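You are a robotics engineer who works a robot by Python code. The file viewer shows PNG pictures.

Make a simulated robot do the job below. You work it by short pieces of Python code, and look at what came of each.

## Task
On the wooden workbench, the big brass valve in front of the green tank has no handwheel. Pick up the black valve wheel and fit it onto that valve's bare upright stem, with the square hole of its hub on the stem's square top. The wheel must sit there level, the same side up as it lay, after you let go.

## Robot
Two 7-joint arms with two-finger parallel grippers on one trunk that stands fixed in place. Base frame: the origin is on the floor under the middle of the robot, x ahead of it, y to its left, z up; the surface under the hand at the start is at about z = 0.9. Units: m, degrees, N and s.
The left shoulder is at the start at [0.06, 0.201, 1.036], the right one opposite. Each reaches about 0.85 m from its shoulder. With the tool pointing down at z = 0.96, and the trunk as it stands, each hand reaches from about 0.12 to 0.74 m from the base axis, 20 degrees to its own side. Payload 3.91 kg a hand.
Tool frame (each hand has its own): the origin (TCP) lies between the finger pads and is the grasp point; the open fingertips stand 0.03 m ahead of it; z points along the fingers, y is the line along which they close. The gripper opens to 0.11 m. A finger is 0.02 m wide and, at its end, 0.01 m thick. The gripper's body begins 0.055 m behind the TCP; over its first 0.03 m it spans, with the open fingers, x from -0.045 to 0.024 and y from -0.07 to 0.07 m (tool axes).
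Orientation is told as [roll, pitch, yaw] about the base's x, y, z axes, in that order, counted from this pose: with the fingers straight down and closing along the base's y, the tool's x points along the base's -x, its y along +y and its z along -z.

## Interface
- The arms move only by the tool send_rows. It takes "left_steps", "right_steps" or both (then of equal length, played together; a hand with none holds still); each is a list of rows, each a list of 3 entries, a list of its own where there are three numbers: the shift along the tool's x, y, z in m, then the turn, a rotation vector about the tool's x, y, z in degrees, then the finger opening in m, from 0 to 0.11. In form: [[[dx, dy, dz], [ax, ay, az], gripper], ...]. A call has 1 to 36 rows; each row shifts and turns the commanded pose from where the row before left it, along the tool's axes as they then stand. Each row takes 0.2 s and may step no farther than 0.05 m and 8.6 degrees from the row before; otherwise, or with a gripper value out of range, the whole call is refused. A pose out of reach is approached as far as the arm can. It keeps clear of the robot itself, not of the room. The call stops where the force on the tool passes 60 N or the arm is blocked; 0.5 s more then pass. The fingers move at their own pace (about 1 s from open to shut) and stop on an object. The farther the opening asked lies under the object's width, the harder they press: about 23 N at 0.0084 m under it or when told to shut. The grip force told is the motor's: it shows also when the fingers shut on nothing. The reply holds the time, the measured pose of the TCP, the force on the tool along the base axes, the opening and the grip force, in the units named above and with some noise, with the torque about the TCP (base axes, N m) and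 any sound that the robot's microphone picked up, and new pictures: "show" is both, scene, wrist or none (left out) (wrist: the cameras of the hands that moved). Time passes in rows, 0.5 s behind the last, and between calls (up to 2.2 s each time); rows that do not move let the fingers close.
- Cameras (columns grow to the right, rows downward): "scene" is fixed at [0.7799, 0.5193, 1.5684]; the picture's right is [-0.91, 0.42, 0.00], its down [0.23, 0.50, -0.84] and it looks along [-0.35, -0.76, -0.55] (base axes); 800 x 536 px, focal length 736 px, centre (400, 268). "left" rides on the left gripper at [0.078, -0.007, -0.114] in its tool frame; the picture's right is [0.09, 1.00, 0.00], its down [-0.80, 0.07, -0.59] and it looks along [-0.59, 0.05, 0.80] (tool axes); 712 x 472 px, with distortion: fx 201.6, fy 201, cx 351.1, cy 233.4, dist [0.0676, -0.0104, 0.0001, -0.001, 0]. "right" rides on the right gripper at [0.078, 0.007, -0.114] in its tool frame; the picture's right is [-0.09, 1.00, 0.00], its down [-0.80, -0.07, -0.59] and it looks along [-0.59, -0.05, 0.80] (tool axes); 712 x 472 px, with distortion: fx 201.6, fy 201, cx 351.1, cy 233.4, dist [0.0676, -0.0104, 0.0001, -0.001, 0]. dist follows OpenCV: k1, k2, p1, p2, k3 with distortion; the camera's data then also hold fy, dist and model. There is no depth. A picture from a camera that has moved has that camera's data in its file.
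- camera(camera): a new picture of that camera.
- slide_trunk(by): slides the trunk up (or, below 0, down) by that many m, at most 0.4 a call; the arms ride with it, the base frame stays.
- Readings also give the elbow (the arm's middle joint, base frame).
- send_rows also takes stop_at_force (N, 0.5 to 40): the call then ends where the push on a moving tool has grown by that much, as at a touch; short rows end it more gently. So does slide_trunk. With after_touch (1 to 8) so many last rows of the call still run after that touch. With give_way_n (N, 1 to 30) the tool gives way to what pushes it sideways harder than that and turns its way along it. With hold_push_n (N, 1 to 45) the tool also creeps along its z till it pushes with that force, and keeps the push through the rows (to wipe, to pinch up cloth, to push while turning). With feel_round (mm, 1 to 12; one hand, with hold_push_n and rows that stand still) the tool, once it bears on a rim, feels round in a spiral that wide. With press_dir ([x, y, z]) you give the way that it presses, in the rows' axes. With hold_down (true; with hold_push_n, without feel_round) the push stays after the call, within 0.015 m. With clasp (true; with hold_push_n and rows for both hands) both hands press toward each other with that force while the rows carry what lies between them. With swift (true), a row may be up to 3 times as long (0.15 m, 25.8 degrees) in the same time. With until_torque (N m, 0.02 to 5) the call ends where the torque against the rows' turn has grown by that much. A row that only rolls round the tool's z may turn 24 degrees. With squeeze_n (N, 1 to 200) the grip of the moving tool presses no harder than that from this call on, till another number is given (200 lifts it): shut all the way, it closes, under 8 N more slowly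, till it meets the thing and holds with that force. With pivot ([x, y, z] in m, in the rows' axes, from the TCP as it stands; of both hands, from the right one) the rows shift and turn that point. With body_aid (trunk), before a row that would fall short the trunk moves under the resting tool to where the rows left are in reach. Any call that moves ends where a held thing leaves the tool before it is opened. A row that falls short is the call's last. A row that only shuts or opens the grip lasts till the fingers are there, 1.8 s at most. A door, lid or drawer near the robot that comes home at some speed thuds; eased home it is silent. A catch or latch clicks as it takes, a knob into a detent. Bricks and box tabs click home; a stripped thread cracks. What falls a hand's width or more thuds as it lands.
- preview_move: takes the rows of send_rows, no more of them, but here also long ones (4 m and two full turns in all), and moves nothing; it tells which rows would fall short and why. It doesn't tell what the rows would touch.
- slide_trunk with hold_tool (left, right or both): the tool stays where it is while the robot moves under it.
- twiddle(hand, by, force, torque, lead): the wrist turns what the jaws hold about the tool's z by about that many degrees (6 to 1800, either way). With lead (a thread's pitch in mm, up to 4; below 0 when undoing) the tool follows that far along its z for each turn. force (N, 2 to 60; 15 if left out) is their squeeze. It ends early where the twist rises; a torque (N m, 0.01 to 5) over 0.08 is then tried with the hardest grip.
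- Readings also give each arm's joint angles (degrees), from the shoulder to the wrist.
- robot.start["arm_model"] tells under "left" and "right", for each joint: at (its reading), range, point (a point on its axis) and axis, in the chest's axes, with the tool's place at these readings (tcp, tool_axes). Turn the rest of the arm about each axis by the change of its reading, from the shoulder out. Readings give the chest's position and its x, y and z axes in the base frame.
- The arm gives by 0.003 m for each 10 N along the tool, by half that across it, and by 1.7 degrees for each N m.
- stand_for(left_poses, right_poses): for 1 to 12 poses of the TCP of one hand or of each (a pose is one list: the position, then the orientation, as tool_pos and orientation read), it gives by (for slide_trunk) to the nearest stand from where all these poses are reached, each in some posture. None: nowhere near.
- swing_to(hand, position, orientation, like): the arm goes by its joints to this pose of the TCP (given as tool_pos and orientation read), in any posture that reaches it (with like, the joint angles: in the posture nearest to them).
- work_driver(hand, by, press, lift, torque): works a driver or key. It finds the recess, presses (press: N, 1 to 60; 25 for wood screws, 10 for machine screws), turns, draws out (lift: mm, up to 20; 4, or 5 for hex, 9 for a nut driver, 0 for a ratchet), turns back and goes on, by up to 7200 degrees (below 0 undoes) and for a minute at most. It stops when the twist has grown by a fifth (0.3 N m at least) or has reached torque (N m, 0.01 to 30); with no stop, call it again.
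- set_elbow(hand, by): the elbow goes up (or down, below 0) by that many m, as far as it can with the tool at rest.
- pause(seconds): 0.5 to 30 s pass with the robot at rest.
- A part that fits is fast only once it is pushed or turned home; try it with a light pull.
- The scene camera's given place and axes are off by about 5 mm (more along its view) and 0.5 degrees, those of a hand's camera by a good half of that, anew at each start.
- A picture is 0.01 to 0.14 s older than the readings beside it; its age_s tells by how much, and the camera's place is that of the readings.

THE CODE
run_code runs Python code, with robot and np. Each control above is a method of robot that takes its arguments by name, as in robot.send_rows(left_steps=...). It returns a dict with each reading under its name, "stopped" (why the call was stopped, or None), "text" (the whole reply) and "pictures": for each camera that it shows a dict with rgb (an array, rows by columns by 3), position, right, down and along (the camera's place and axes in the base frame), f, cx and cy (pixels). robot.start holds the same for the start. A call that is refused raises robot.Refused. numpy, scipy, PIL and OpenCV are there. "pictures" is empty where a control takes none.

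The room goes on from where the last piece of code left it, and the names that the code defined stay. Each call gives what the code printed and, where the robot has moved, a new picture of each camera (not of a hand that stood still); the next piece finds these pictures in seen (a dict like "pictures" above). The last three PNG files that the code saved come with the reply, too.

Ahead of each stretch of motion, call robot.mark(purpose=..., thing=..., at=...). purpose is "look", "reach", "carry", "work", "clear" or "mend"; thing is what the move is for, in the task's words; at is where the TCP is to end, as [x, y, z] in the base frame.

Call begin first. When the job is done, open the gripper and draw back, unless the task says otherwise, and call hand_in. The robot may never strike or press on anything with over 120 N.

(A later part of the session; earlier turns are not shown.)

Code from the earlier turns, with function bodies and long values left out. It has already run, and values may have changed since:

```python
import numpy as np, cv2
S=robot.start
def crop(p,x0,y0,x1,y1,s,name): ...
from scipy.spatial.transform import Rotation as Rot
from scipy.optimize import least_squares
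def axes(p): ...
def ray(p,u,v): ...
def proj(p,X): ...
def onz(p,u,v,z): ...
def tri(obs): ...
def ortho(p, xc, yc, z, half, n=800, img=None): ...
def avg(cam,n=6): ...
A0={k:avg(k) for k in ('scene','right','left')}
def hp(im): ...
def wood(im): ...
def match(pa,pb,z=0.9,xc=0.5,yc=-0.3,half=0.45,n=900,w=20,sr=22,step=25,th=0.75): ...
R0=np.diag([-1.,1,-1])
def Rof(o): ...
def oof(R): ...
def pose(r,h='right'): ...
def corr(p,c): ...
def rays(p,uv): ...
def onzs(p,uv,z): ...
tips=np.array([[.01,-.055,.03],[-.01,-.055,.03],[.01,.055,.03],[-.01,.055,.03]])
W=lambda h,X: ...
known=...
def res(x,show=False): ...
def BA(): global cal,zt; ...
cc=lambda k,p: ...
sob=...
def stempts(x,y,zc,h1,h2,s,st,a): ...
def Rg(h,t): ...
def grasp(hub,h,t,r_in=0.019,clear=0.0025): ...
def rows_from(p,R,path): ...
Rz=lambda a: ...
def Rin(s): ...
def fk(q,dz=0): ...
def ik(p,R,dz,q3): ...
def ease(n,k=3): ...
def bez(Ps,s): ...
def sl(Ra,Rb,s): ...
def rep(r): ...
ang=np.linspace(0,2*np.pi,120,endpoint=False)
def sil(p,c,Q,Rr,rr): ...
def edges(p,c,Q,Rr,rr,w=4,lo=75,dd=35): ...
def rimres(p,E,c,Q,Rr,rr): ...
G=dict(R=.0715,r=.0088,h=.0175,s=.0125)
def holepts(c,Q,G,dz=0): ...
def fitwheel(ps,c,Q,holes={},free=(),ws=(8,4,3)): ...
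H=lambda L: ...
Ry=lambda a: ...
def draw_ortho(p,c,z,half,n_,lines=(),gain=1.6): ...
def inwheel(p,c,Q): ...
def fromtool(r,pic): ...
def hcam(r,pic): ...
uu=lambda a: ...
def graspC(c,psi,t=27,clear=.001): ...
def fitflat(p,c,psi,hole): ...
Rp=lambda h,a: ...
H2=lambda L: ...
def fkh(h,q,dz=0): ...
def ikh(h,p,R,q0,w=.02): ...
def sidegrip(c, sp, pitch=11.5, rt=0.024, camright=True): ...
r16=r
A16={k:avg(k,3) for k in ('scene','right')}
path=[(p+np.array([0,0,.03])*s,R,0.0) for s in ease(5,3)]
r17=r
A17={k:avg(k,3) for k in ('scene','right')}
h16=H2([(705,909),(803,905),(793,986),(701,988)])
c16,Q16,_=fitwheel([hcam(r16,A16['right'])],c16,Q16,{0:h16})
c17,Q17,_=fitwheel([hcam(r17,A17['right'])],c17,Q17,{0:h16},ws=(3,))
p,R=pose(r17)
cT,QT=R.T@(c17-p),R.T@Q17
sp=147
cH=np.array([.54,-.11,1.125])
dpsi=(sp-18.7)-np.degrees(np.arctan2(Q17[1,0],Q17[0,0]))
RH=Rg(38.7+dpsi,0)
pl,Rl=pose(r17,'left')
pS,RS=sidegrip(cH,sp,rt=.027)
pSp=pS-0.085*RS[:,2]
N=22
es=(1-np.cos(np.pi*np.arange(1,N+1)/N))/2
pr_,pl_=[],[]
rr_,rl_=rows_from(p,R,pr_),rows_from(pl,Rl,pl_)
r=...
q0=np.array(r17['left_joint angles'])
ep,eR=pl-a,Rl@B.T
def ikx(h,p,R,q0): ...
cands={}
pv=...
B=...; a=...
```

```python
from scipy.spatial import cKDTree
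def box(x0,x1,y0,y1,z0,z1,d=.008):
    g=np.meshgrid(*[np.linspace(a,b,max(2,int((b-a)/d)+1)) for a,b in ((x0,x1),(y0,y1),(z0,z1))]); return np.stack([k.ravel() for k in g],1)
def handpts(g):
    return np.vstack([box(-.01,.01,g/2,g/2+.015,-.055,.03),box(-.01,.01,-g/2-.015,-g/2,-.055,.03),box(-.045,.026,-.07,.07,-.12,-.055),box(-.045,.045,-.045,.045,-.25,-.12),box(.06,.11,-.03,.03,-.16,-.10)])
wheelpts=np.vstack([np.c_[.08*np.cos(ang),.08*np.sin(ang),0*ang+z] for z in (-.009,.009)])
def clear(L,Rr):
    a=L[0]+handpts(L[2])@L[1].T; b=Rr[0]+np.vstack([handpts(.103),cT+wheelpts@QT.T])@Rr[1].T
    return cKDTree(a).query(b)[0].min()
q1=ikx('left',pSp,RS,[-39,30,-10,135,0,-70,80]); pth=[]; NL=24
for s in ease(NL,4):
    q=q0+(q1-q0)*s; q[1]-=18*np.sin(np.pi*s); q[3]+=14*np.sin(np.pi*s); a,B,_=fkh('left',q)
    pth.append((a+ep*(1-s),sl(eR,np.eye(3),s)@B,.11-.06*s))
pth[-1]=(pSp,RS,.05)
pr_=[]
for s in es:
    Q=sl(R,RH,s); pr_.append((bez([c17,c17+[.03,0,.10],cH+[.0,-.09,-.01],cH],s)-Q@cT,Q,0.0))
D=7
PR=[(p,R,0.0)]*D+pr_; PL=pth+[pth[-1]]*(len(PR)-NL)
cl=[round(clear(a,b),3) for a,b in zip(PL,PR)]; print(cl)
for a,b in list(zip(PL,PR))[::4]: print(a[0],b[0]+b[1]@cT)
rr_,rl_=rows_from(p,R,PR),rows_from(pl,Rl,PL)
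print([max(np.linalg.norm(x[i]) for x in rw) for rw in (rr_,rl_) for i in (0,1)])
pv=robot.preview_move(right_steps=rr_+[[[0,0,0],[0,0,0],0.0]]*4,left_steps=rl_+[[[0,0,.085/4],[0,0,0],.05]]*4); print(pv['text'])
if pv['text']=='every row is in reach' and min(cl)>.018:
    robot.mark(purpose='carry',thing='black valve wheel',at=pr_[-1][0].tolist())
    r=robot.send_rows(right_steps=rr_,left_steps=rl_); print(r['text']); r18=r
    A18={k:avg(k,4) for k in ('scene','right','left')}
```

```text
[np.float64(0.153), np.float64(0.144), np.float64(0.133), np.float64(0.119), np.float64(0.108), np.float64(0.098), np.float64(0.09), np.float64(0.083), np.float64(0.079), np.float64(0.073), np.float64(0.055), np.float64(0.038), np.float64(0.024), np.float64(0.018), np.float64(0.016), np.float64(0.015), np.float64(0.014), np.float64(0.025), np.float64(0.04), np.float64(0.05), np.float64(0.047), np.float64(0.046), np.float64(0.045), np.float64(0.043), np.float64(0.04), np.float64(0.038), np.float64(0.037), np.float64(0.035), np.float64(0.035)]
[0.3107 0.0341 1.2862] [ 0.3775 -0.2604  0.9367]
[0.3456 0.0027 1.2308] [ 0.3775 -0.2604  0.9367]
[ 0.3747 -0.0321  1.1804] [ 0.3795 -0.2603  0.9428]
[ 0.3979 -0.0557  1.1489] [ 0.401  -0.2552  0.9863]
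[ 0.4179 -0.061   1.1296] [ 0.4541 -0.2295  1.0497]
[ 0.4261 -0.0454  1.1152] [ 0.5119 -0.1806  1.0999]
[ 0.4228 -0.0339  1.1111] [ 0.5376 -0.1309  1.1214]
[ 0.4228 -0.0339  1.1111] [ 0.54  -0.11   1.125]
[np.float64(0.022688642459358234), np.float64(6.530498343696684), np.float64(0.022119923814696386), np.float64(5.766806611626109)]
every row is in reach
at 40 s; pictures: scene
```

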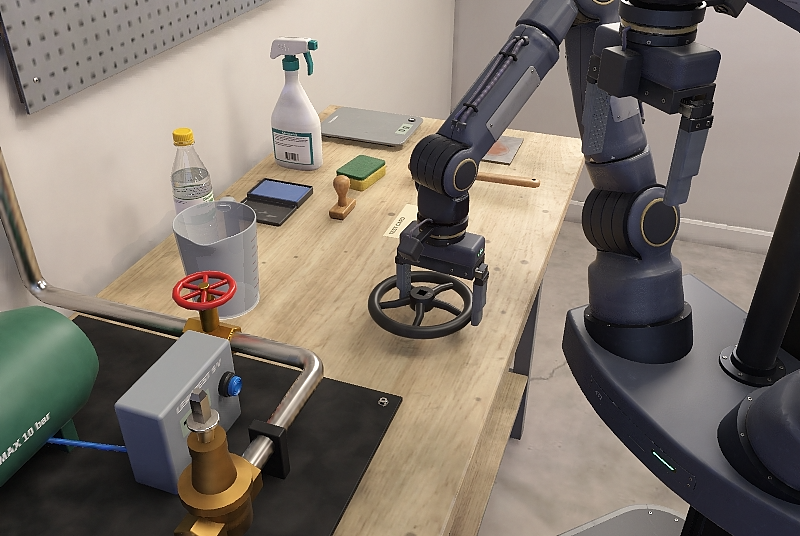

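```python
pth=[]; NL=20
for s in ease(NL,4):
    q=q0+(q1-q0)*s; b_=np.sin(np.pi*s); q[0]+=8*b_; q[1]-=18*b_; q[3]+=14*b_; a,B,_=fkh('left',q)
    pth.append((a+ep*(1-s),sl(eR,np.eye(3),s)@B,.11-.06*min(1,1.5*s)))
pth[-1]=(pSp,RS,.05)
pr_=[]
for s in es:
    Q=sl(R,RH,s); pr_.append((bez([c17,c17+[.03,0,.10],cH+[.0,-.11,-.01],cH],s)-Q@cT,Q,0.0))
D=3
PR=[(p,R,0.0)]*D+pr_; PL=pth+[pth[-1]]*(len(PR)-NL)
cl=np.array([clear(a,b) for a,b in zip(PL,PR)]); print(cl)
rr_,rl_=rows_from(p,R,PR),rows_from(pl,Rl,PL)
print([max(np.linalg.norm(x[i]) for x in rw) for rw in (rr_,rl_) for i in (0,1)])
pv=robot.preview_move(right_steps=rr_+[[[0,0,0],[0,0,0],0.0]]*4,left_steps=rl_+[[[0,0,.085/4],[0,0,0],.05]]*4); print(pv['text'])
if pv['text']=='every row is in reach' and min(cl)>.025:
    robot.mark(purpose='carry',thing='black valve wheel',at=pr_[-1][0].tolist())
    r=robot.send_rows(right_steps=rr_,left_steps=rl_); print(r['text']); r18=r
    A18={k:avg(k,4) for k in ('scene','right','left')}
```

```text
[0.1531 0.145  0.1369 0.129  0.1271 0.1097 0.0941 0.0844 0.0812 0.08
 0.0782 0.074  0.0709 0.069  0.07   0.0724 0.0612 0.0546 0.0504 0.0467
 0.0427 0.0394 0.0371 0.0355 0.0349]
[np.float64(0.022329621021186574), np.float64(6.530498343696684), np.float64(0.029503041875524782), np.float64(7.387177333895911)]
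every row is in reach
time_s: 46.2
left_tool_pos: [0.4215, -0.0343, 1.1126]
left_orientation: [-101.6, 0.0, 57.2]
left_contact_force: [-0.7, 0.5, -1.0]
left_torque: [0.01, -0.02, 0.01]
left_grip_width: 0.0498
left_gripper_force: 0.0
left_joint angles: [-32.3, 29.2, 2.5, 138.7, 0.0, -78.3, 72.0]
left_elbow: [0.1995, 0.2213, 1.3428]
right_tool_pos: [0.5185, -0.1266, 1.1486]
right_orientation: [0.2, -0.1, -49.4]
right_contact_force: [-0.1, -0.3, -11.4]
right_torque: [-0.24, 0.23, 0.01]
right_grip_width: 0.1024
right_gripper_force: 22.8
right_joint angles: [-12.9, 32.3, 15.6, 60.9, -26.4, 96.3, 75.0]
right_elbow: [0.2349, -0.2616, 1.3193]
left joints allow a turn about the tool's z of: [270.0, -210.0]
right joints allow a turn about the tool's z of: [100.0, -260.0]
trunk travel left (down, up): [-0.48, 0.11]
chest position: [0.0032, 0.0001, 1.0348]
chest axes: [[1.0, 0.0, -0.0025], [0.0, 1.0, 0.0003], [0.0025, -0.0003, 1.0]]
at 46 s; pictures: scene, right, left
```

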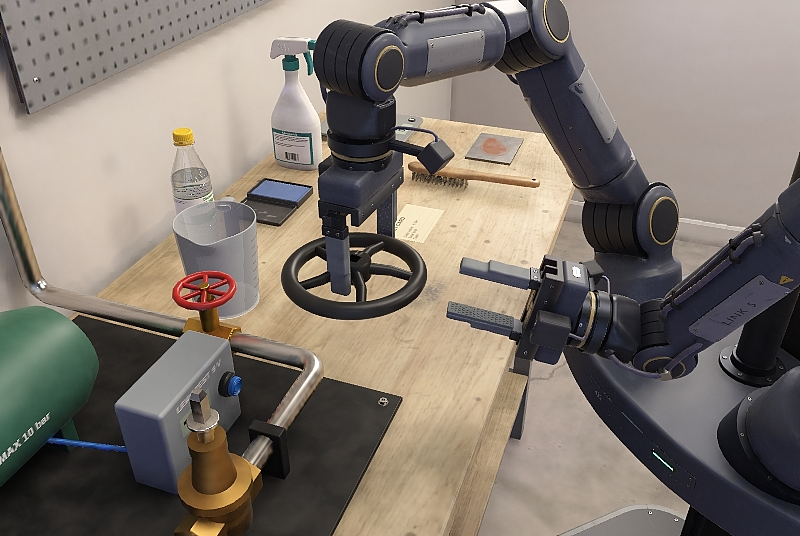

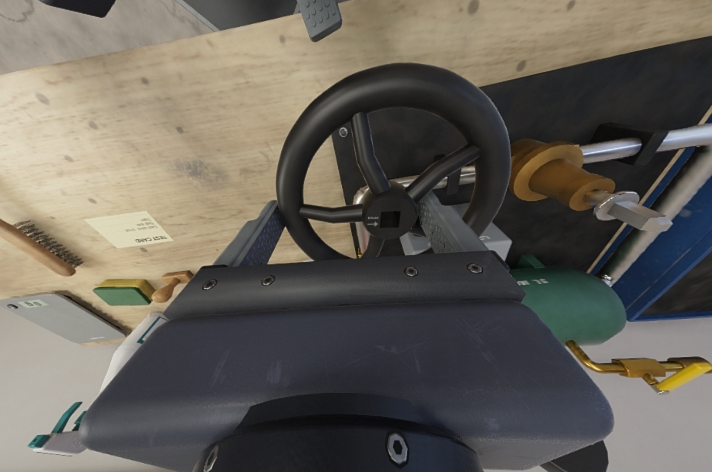

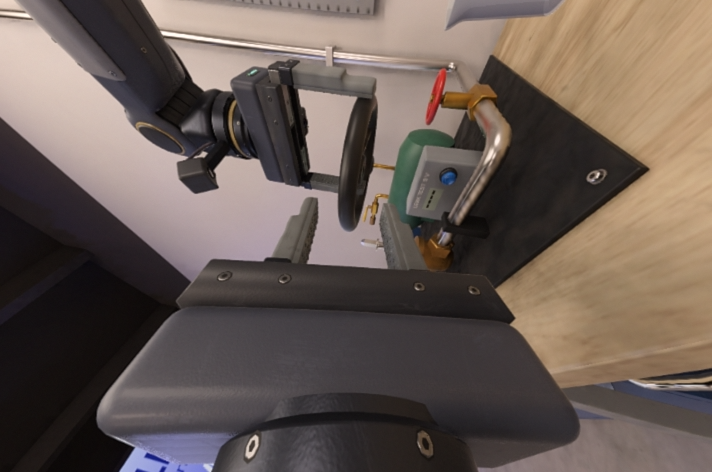

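```python
crop(A18['right'],580,175,690,250,14,'a.png'); crop(A18['left'],295,185,405,265,14,'b.png'); crop(A18['right'],270,0,420,130,8,'c.png')
# left hand-eye from its fingertips
p_,R_=pose(S,'left'); bl=dict(A0['left']); bl['position']=R_.T@(A0['left']['position']-p_); bl['right'],bl['down'],bl['along']=(R_.T@axes(A0['left'])).T
s=least_squares(lambda x:np.r_[(proj(corr(bl,x),tips)-known[1][2]).ravel()/.5,(x[3:]-[.0055,-.002,-.0015])/.002],np.zeros(6),x_scale=.001)
hq=corr(bl,s.x); HEL=(hq['position'],axes(hq)); print(HEL[0],s.x*1000,s.fun.round(1))
def lcam(r,pic):
    p,R=pose(r,'left'); q=dict(pic); q['position']=p+R@HEL[0]; q['right'],q['down'],q['along']=(R@HEL[1]).T; return q
p,R=pose(r18); c18,Q18=p+R@cT,R@QT; print(c18,Q18[:,2])
_=fitwheel([hcam(r18,A18['right'])],c18,Q18,{0:h16},ws=(3,))
cl18,Ql18,_=fitwheel([lcam(r18,A18['left'])],c18,Q18,ws=(5,3))
_=fitwheel([cc('scene',A18['scene'])],c18,Q18)
```

```text
[ 0.0819 -0.0063 -0.112 ] [ 1.1979 -3.9864 -2.2823  5.0041 -2.2333 -0.4504] [ 1.3 -2.2 -0.8  1.5 -0.7 -1.3  0.1  2.4 -0.2 -0.1  0.5]
[ 0.5397 -0.1076  1.1244] [ 0.0008 -0.0079  1.    ]
n [101] med 0.14 c [ 0.5397 -0.1074  1.124 ] normal [-0.0042  0.0018  1.    ] tilt 0.26 yaw 127.63 {}
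n [90] med 0.104 c [ 0.5437 -0.1078  1.1299] normal [-0.0009 -0.0008  1.    ] tilt 0.07 yaw 127.45 {}
n [182] med 0.152 c [ 0.5405 -0.1075  1.1256] normal [-0.0037 -0.0054  1.    ] tilt 0.38 yaw 128.53 {}
at 46 s; pictures: a.png, b.png, c.png
```

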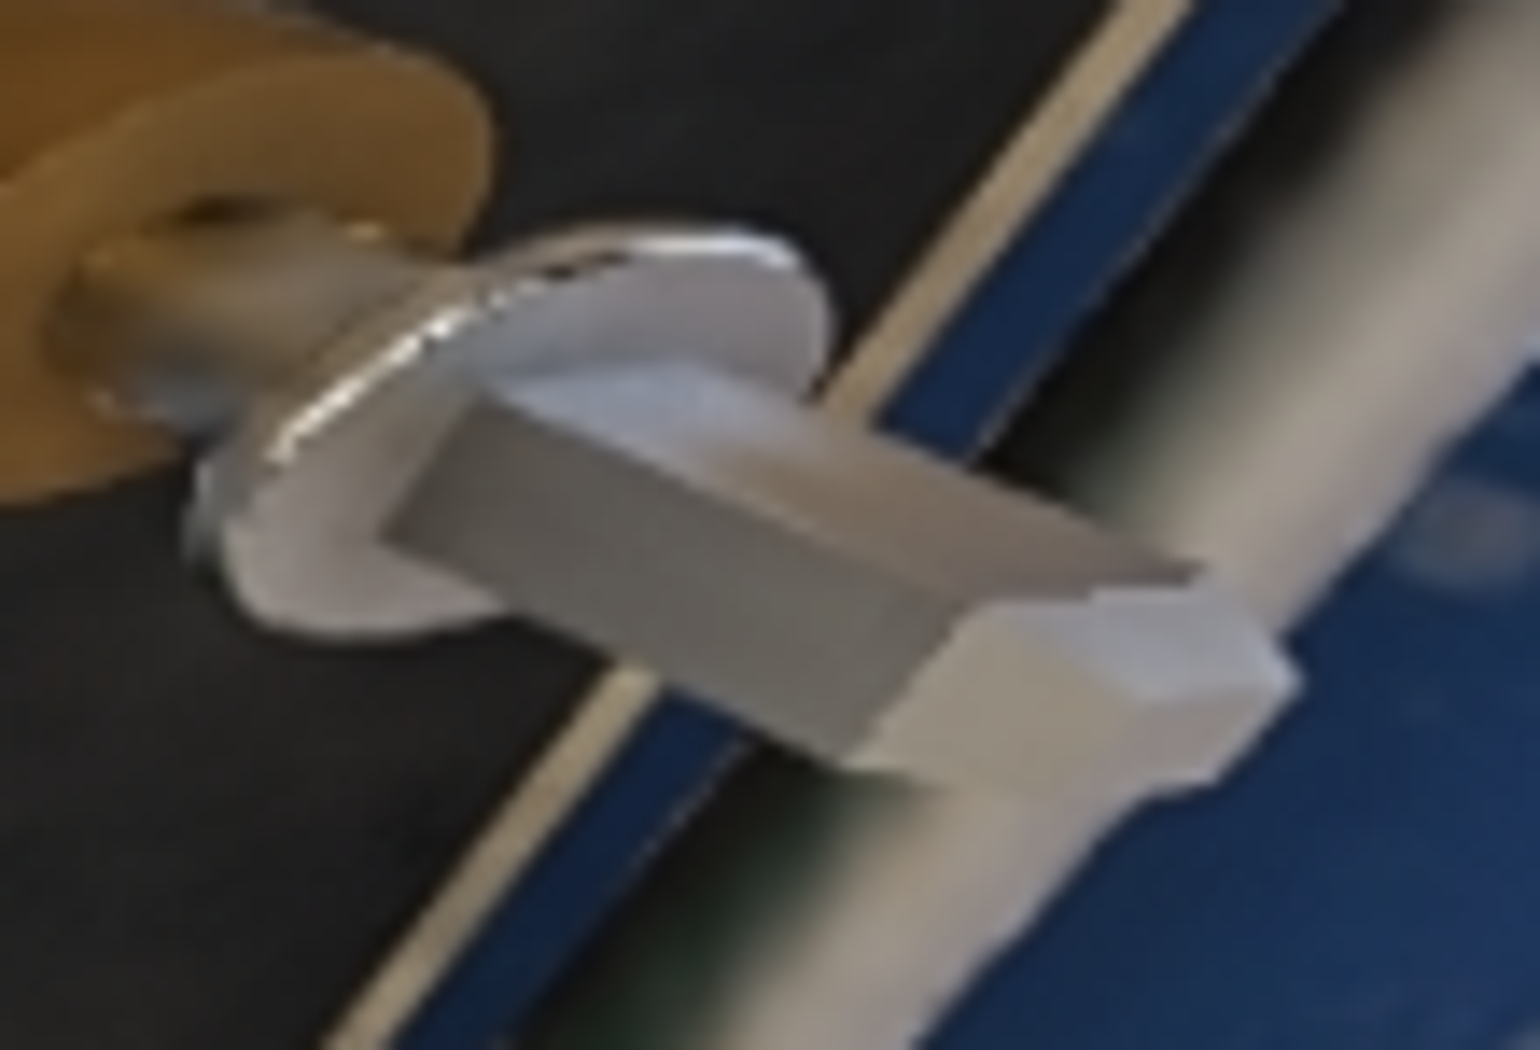

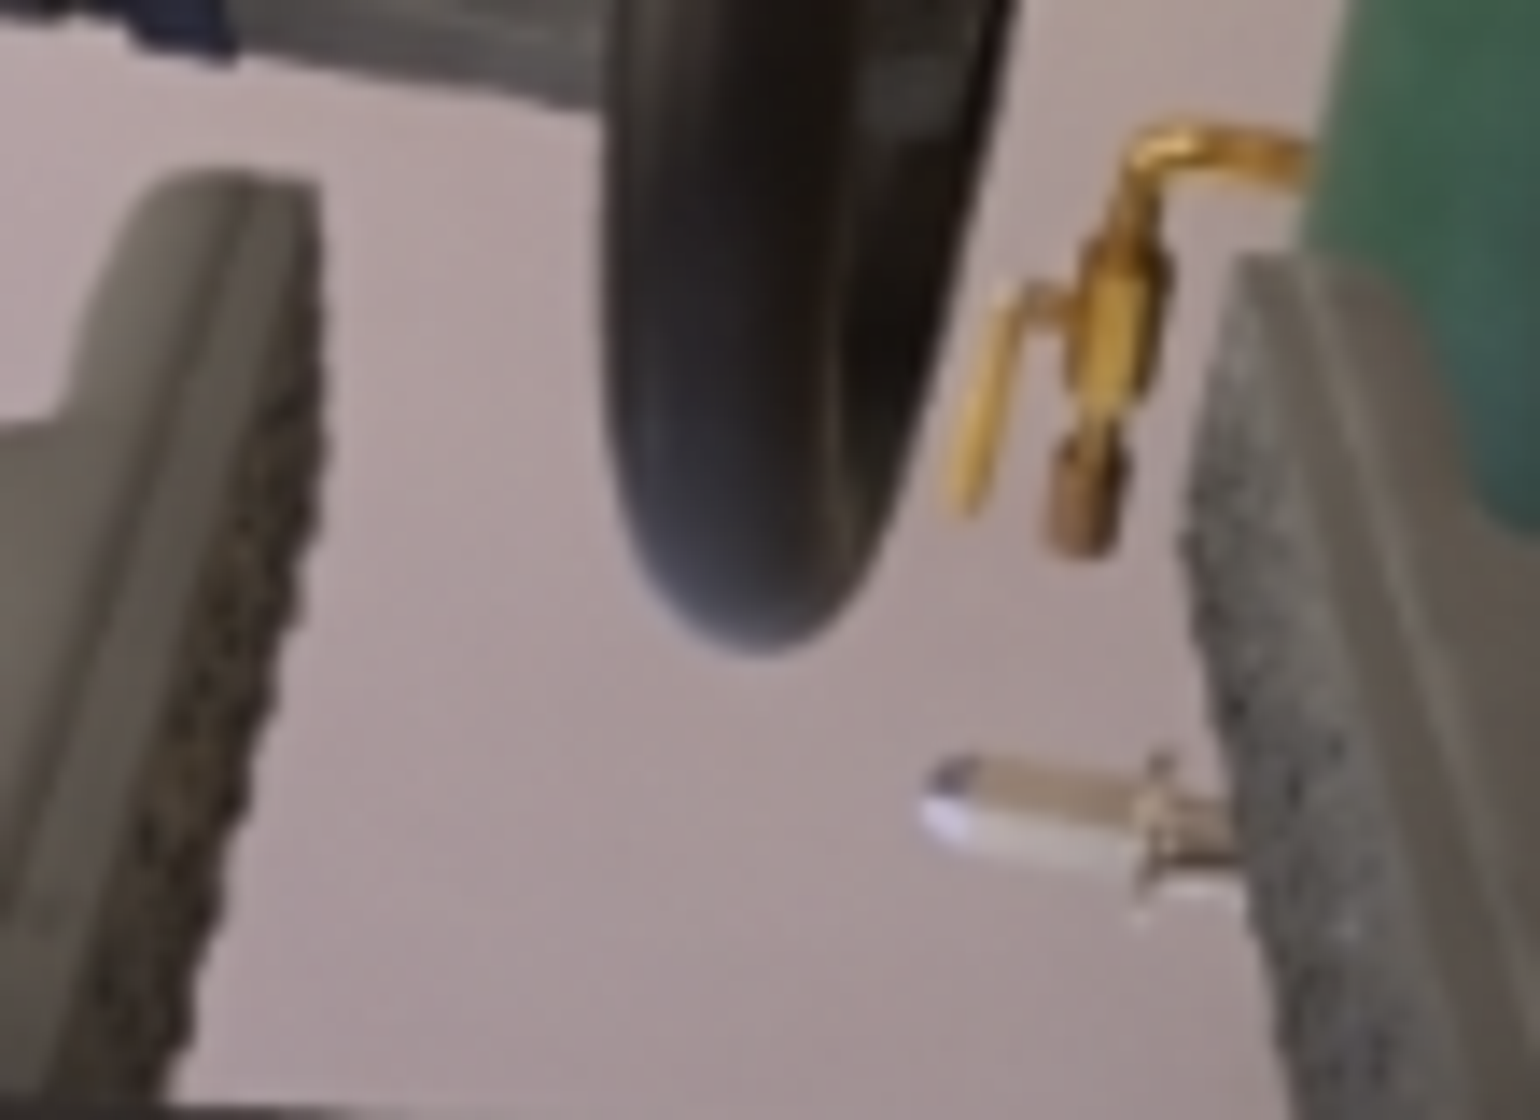

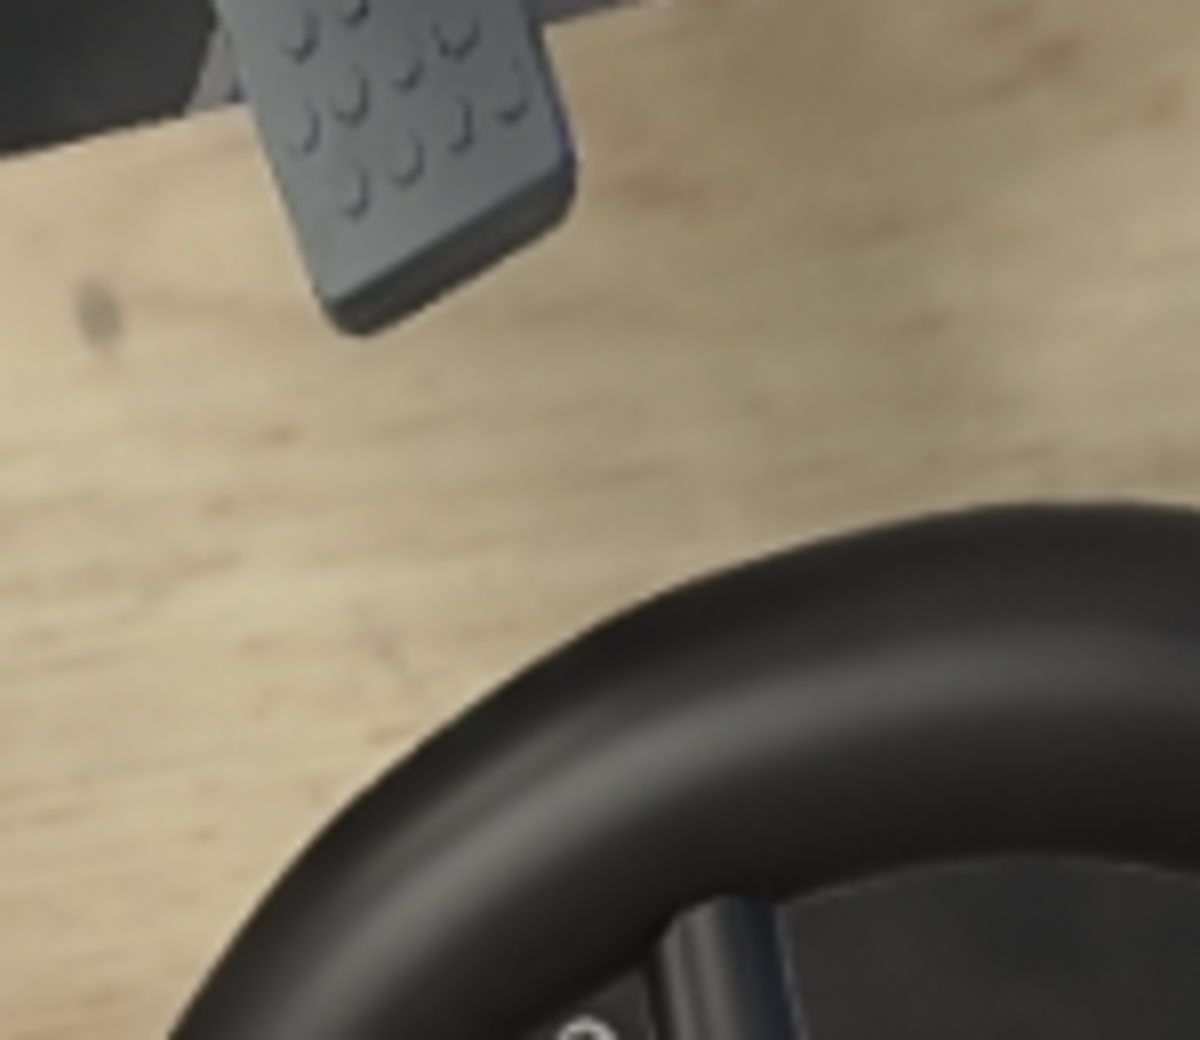

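```python
def stemall(q):
    x,y,zc,h1,h2,s,st,a=q; an=np.radians(a+45+np.array([-90,0,90,180]));u=np.c_[np.cos(an),np.sin(an),0*an]/2**.5
    return np.vstack([[x,y,zc+h2]+st*u,[x,y,zc+h1]+s*u,[x,y,zc]+s*u])
sidx=[0,1,2,3,4,5,6,8,9,10]
rob=np.array([(1210,785),(1302,682),(1142,700),(1215,578),(975,602),(842,765),(712,362),(482,388),(378,540)])/14+[580,175]; ridx=[0,1,2,5,6,7,9,10,11]
sc=cc('scene',A18['scene']); rc=hcam(r18,A18['right']); lc=lcam(r18,A18['left'])
s=least_squares(lambda q:np.r_[(proj(sc,stemall(q[:8])[sidx])-sob).ravel(),(proj(rc,stemall(q[:8])[ridx])+q[8:]-rob).ravel(),q[8:]*.2],[.735,0,1.07,.027,.034,.012,.007,45,0,0],x_scale=[.001]*7+[1]*3); stem=s.x[:8]; print(s.x,np.std(s.fun))
s=least_squares(lambda q:(proj(rc,stemall(np.r_[q[:2],stem[2],q[2:]])[ridx])-rob).ravel(),np.r_[stem[:2],stem[3:]]); print(s.x)
print('left sees top at',proj(lc,[*stem[:2],stem[2]+stem[4]]),np.array([918,795])/14+[295,185])
pl,Rl=pose(r18,'left'); T=pl+(tips*[1,.0498/.11,1])@Rl.T
print(T); print((proj(lc,T)-[295,185])*14); print((proj(rc,T[2:])-[270,0])*8); print((proj(sc,T)-[430,240])*12)
crop(A18['scene'],430,240,530,340,12,'a.png')
```

```text
[ 0.7366 -0.0002  1.083   0.0264  0.0335  0.0115  0.0071 45.5194 -0.4782
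 -1.685 ] 0.2696394090170354
[ 0.7344  0.0002  0.0263  0.0334  0.0116  0.0072 45.0416]
left sees top at [[363.1463 241.8977]] [360.5714 241.7857]
[[ 0.4366 -0.0559  1.143 ]
 [ 0.4474 -0.0391  1.143 ]
 [ 0.445  -0.0613  1.0942]
 [ 0.4558 -0.0445  1.0942]]
[[ 334.026   172.628 ]
 [ 336.9034  478.8547]
 [1228.1894  244.6287]
 [1167.5325  540.7577]]
[[315.7793 288.9976]
 [573.1003 134.7875]]
[[369.2704 253.8029]
 [353.6359 374.6781]
 [238.16   685.3986]
 [220.3767 810.9584]]
at 46 s; pictures: a.png
```

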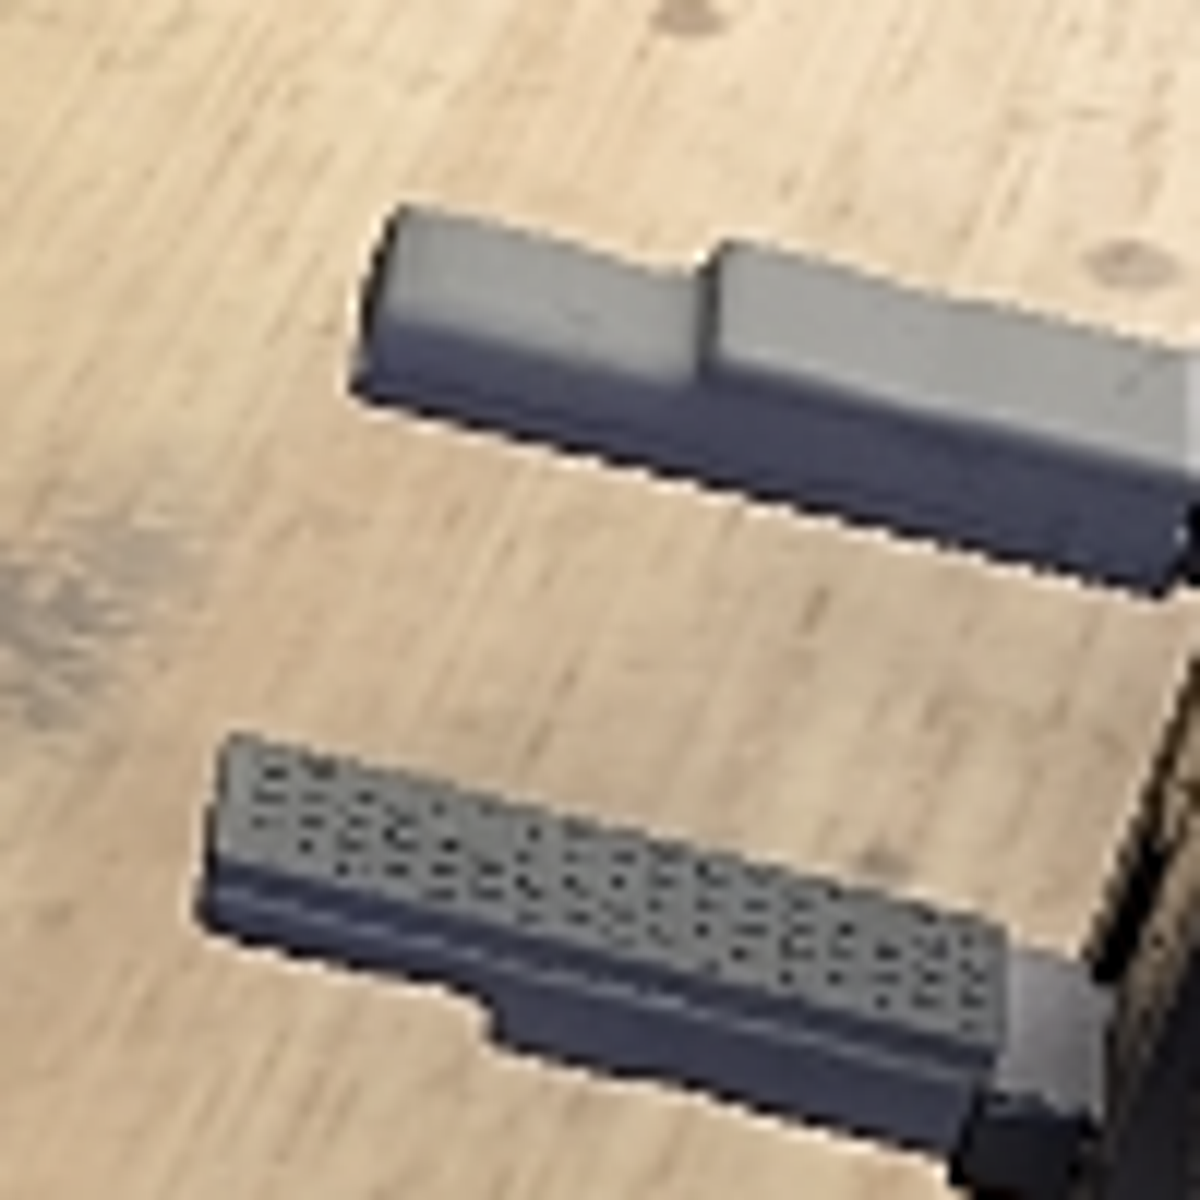

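```python
cL=np.array([.5418,-.1076,1.129]); pS,RS=sidegrip(cL,147.5,rt=.027)
path=[(pl+(pS-pl)*s,sl(Rl,RS,s),.05-.018*s) for s in ease(8,3)]
robot.mark(purpose='reach',thing='black valve wheel',at=pS.tolist())
r=robot.send_rows(left_steps=rows_from(pl,Rl,path)); print(r['text'],pS); r19=r
A19={k:avg(k,4) for k in ('scene','right','left')}
cl19,Ql19,_=fitwheel([lcam(r19,A19['left'])],cl18,Ql18,ws=(8,5,3))
pl,Rl=pose(r19,'left'); print('rim in left tool',Rl.T@(cl19+uu(147.5)*G['R']-pl))
crop(A19['left'],270,90,440,280,7,'a.png'); crop(A19['right'],270,0,520,260,5,'b.png'); crop(A19['scene'],270,200,500,350,6,'c.png')
```

```text
time_s: 48.2
left_tool_pos: [0.4955, -0.0777, 1.1297]
left_orientation: [-101.7, 0.0, 57.3]
left_contact_force: [0.6, 0.2, -0.6]
left_torque: [0.02, 0.0, 0.01]
left_grip_width: 0.032
left_gripper_force: 0.1
left_joint angles: [-31.6, 34.7, 2.9, 121.7, -0.5, -66.9, 71.7]
left_elbow: [0.2258, 0.201, 1.3315]
right_tool_pos: [0.5186, -0.1268, 1.1486]
right_orientation: [0.3, -0.1, -49.4]
right_contact_force: [-0.1, 1.2, -11.9]
right_torque: [-0.21, 0.24, 0.0]
right_grip_width: 0.1024
right_gripper_force: 23.0
right_joint angles: [-12.9, 32.2, 15.6, 60.9, -26.4, 96.3, 75.1]
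right_elbow: [0.2366, -0.2632, 1.3179]
left joints allow a turn about the tool's z of: [290.0, -220.0]
trunk travel left (down, up): [-0.48, 0.11]
chest position: [0.0035, -0.0001, 1.0348]
chest axes: [[1.0, 0.0, -0.0027], [0.0, 1.0, 0.0005], [0.0027, -0.0005, 1.0]] [ 0.4942 -0.0773  1.132 ]
n [74] med 0.064 c [ 0.5441 -0.1083  1.1279] normal [-0.0004 -0.0016  1.    ] tilt 0.09 yaw 127.47 {}
rim in left tool [-0.0003 -0.001  -0.0138]
at 48 s; pictures: scene, left, a.png, b.png, c.png
```

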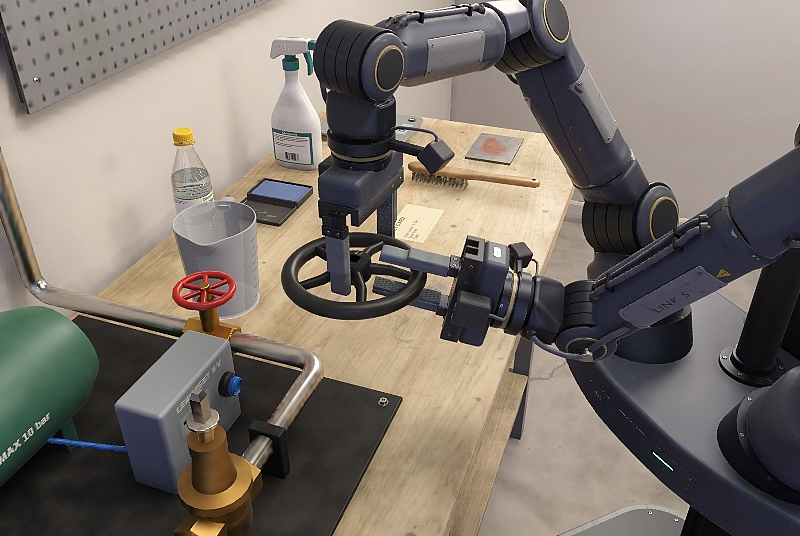

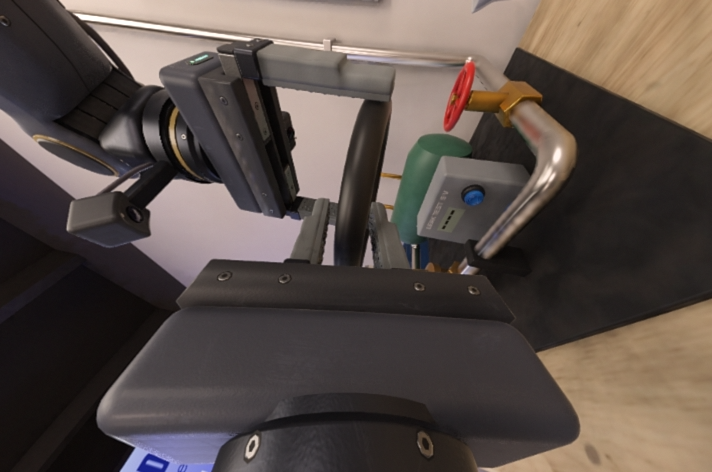

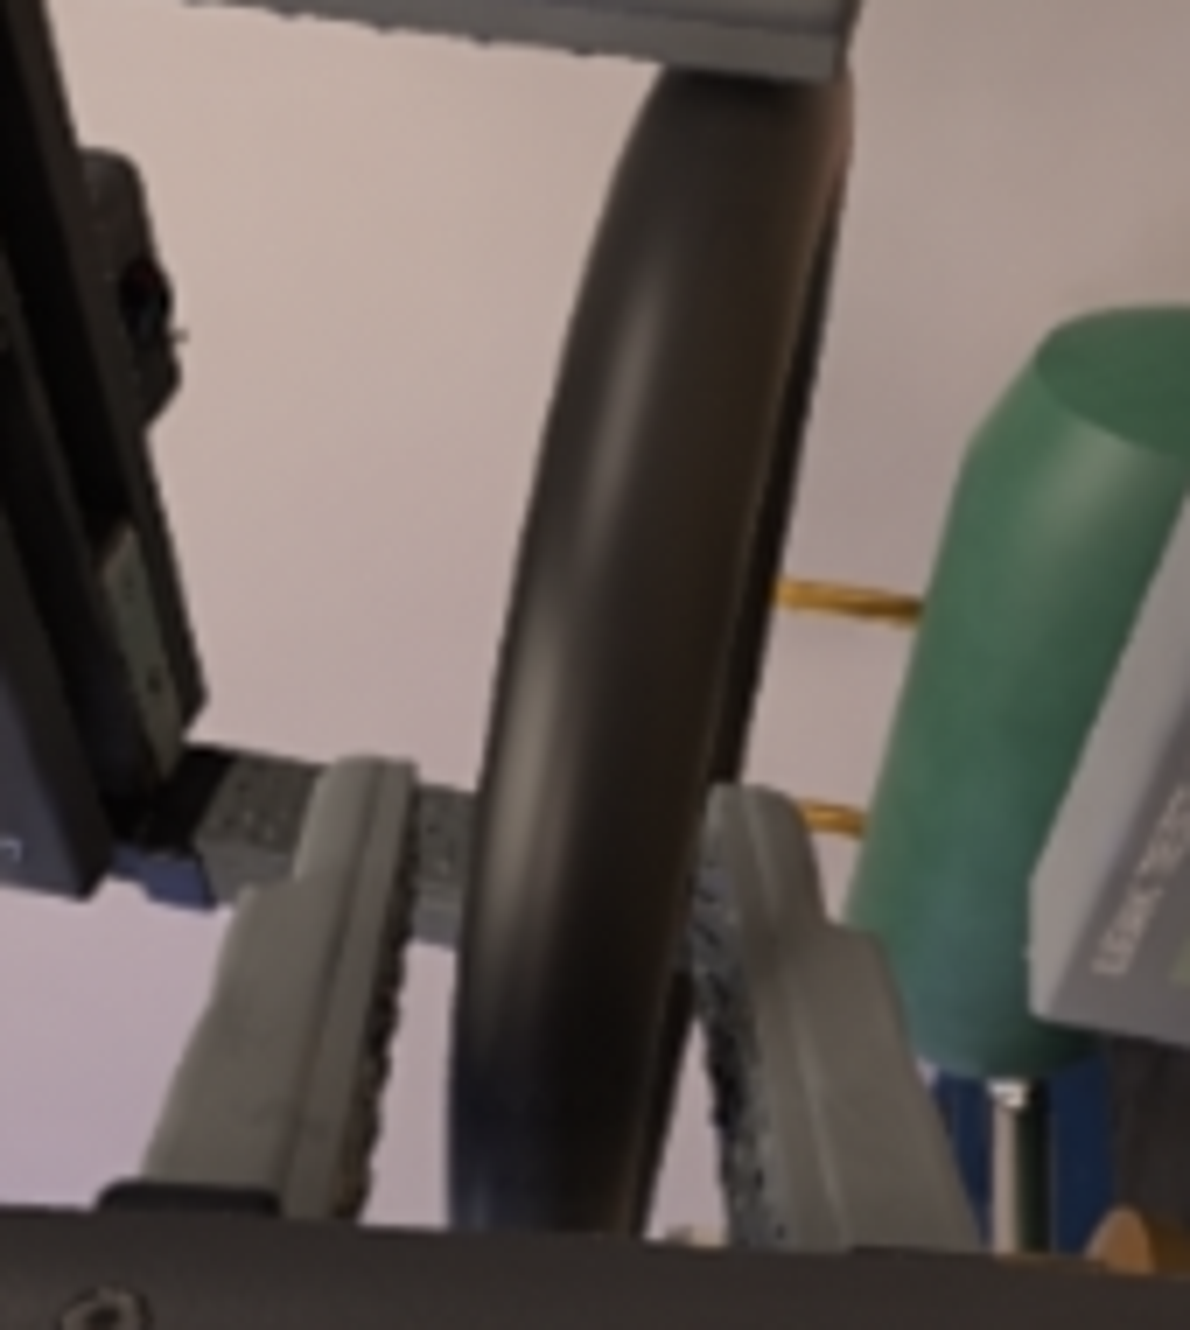

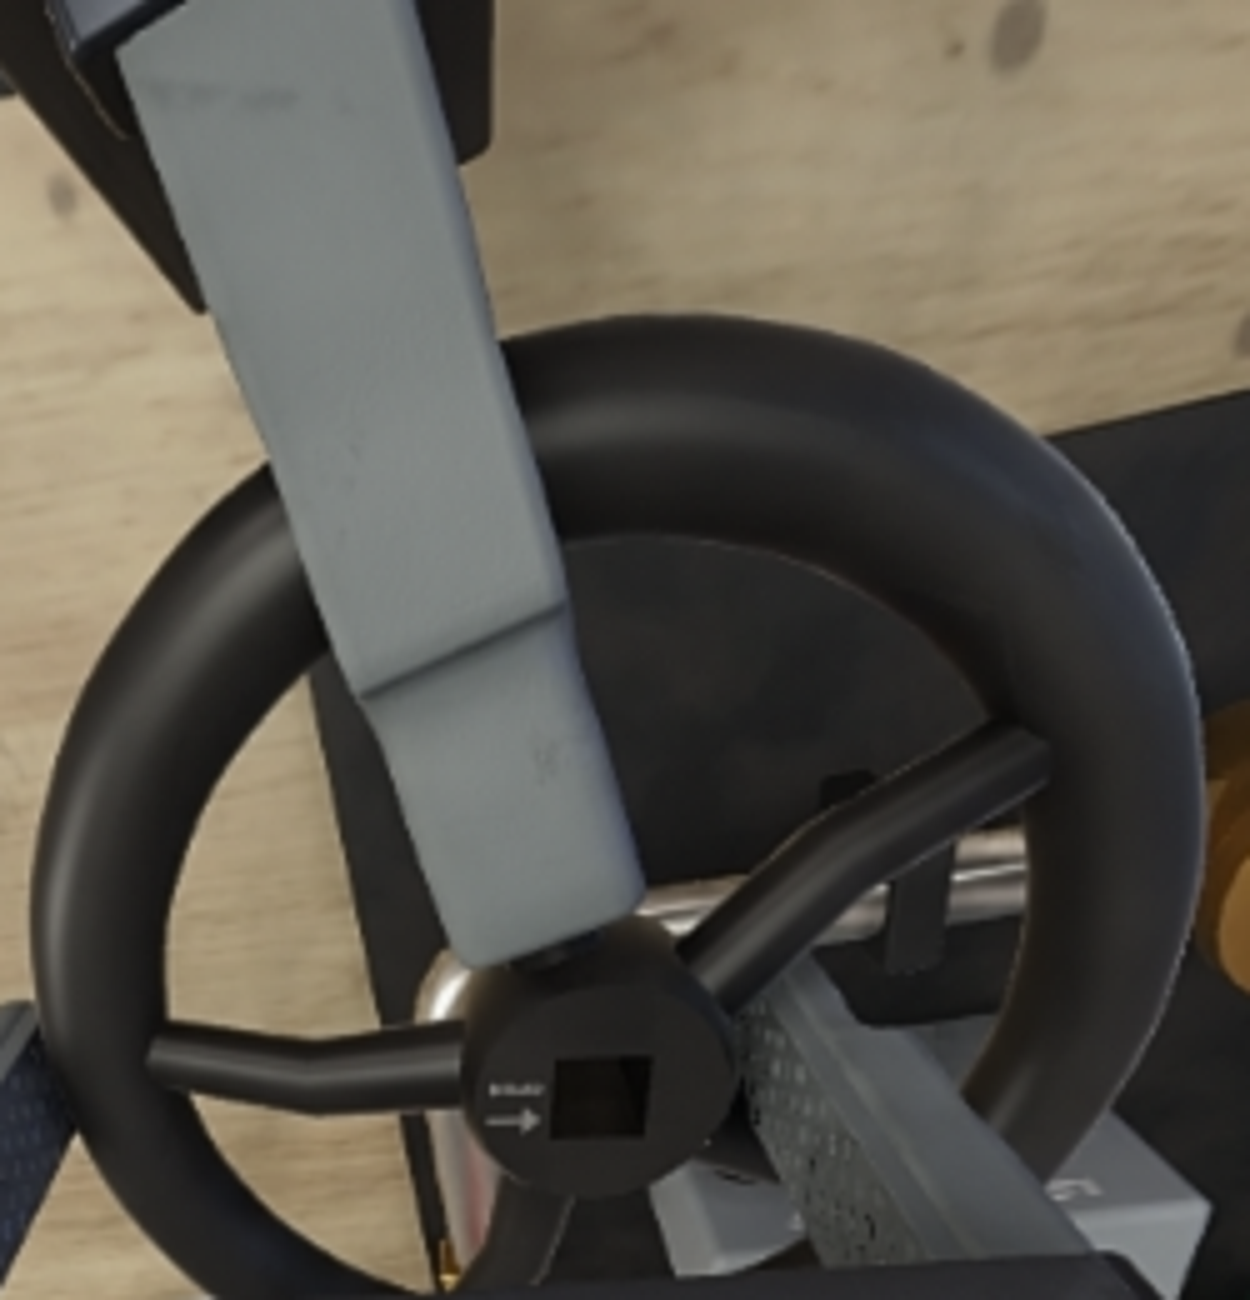

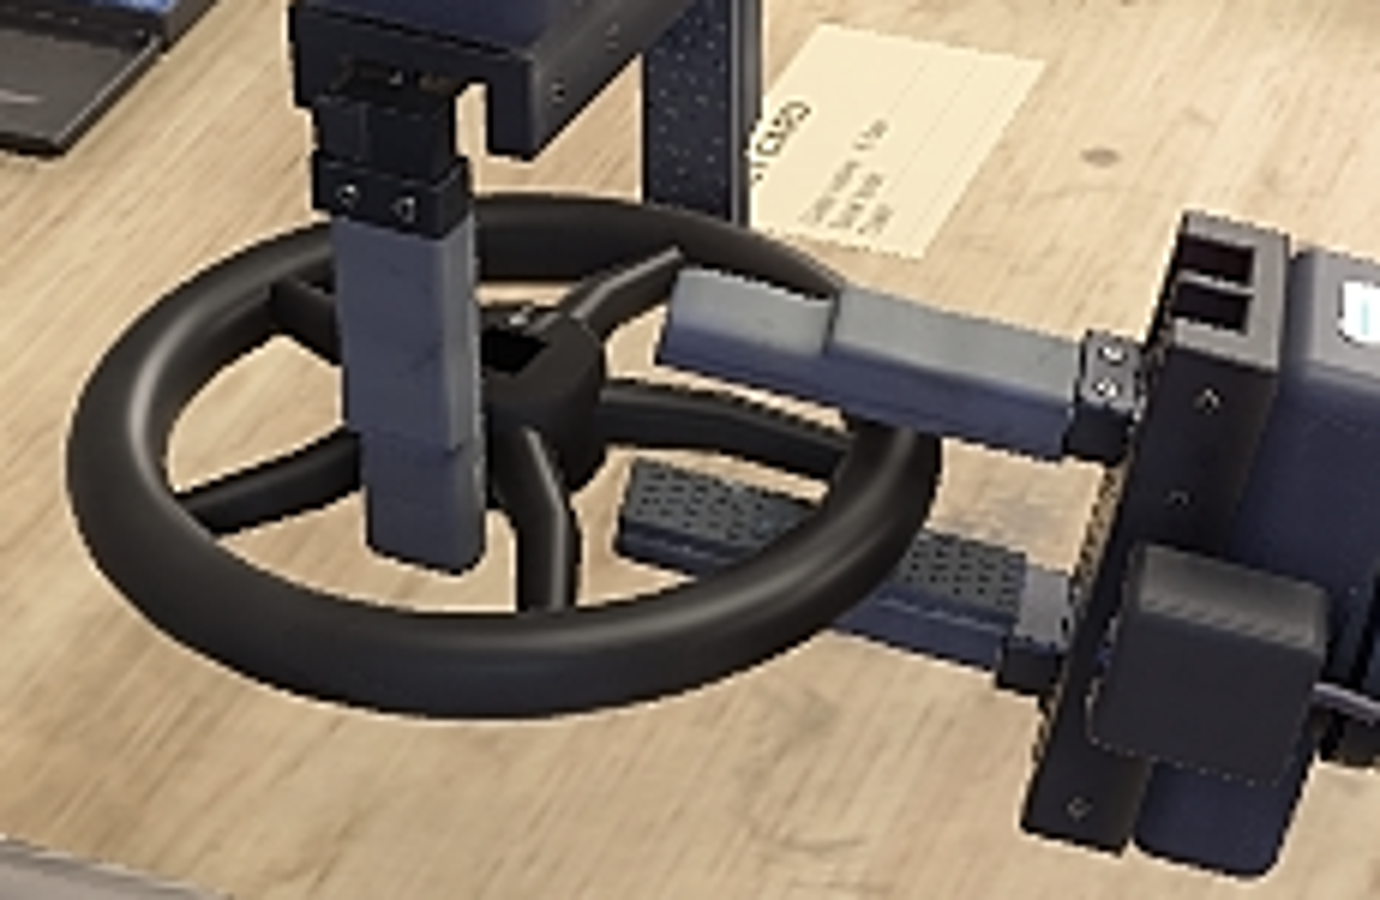

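```python
r=robot.send_rows(left_steps=[[[0,-.001,.0015],[0,0,0],.026],[[0,0,0],[0,0,0],0.0]]); print(r['text']); r20=r
A20={k:avg(k,4) for k in ('scene','right','left')}
cl20,Ql20,_=fitwheel([lcam(r20,A20['left'])],cl19,Ql19,ws=(5,3))
c20,Q20,_=fitwheel([hcam(r20,A20['right'])],c18,Q18,ws=(5,3))
crop(A20['left'],270,90,440,280,7,'a.png'); crop(A20['right'],270,0,520,260,5,'b.png'); crop(A20['scene'],270,200,500,350,6,'c.png')
```

```text
time_s: 49.1
left_tool_pos: [0.4946, -0.0779, 1.1306]
left_orientation: [-101.6, 0.1, 57.3]
left_contact_force: [-1.3, 0.5, 0.5]
left_torque: [0.01, -0.01, -0.06]
left_grip_width: 0.0185
left_gripper_force: 23.5
left_joint angles: [-31.6, 34.5, 3.0, 121.5, -0.6, -66.4, 71.8]
left_elbow: [0.2217, 0.2037, 1.3338]
right_tool_pos: [0.5189, -0.1269, 1.1486]
right_orientation: [0.3, -0.1, -49.4]
right_contact_force: [1.8, 0.0, -10.8]
right_torque: [-0.19, 0.27, -0.01]
right_grip_width: 0.1025
right_gripper_force: 23.4
right_joint angles: [-12.9, 32.3, 15.6, 60.9, -26.4, 96.3, 75.1]
right_elbow: [0.2331, -0.2603, 1.3148]
left joints allow a turn about the tool's z of: [290.0, -220.0]
trunk travel left (down, up): [-0.48, 0.11]
chest position: [0.0035, -0.0001, 1.0348]
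chest axes: [[1.0, 0.0, -0.0027], [0.0, 1.0, 0.0005], [0.0027, -0.0005, 1.0]]
n [53] med 0.054 c [ 0.5439 -0.1098  1.1277] normal [ 0.0071 -0.01    0.9999] tilt 0.71 yaw 128.15 {}
n [92] med 0.167 c [ 0.5403 -0.1075  1.1242] normal [ 0.0092 -0.0055  0.9999] tilt 0.61 yaw 127.62 {}
at 49 s; pictures: scene, left, a.png, b.png, c.png
```

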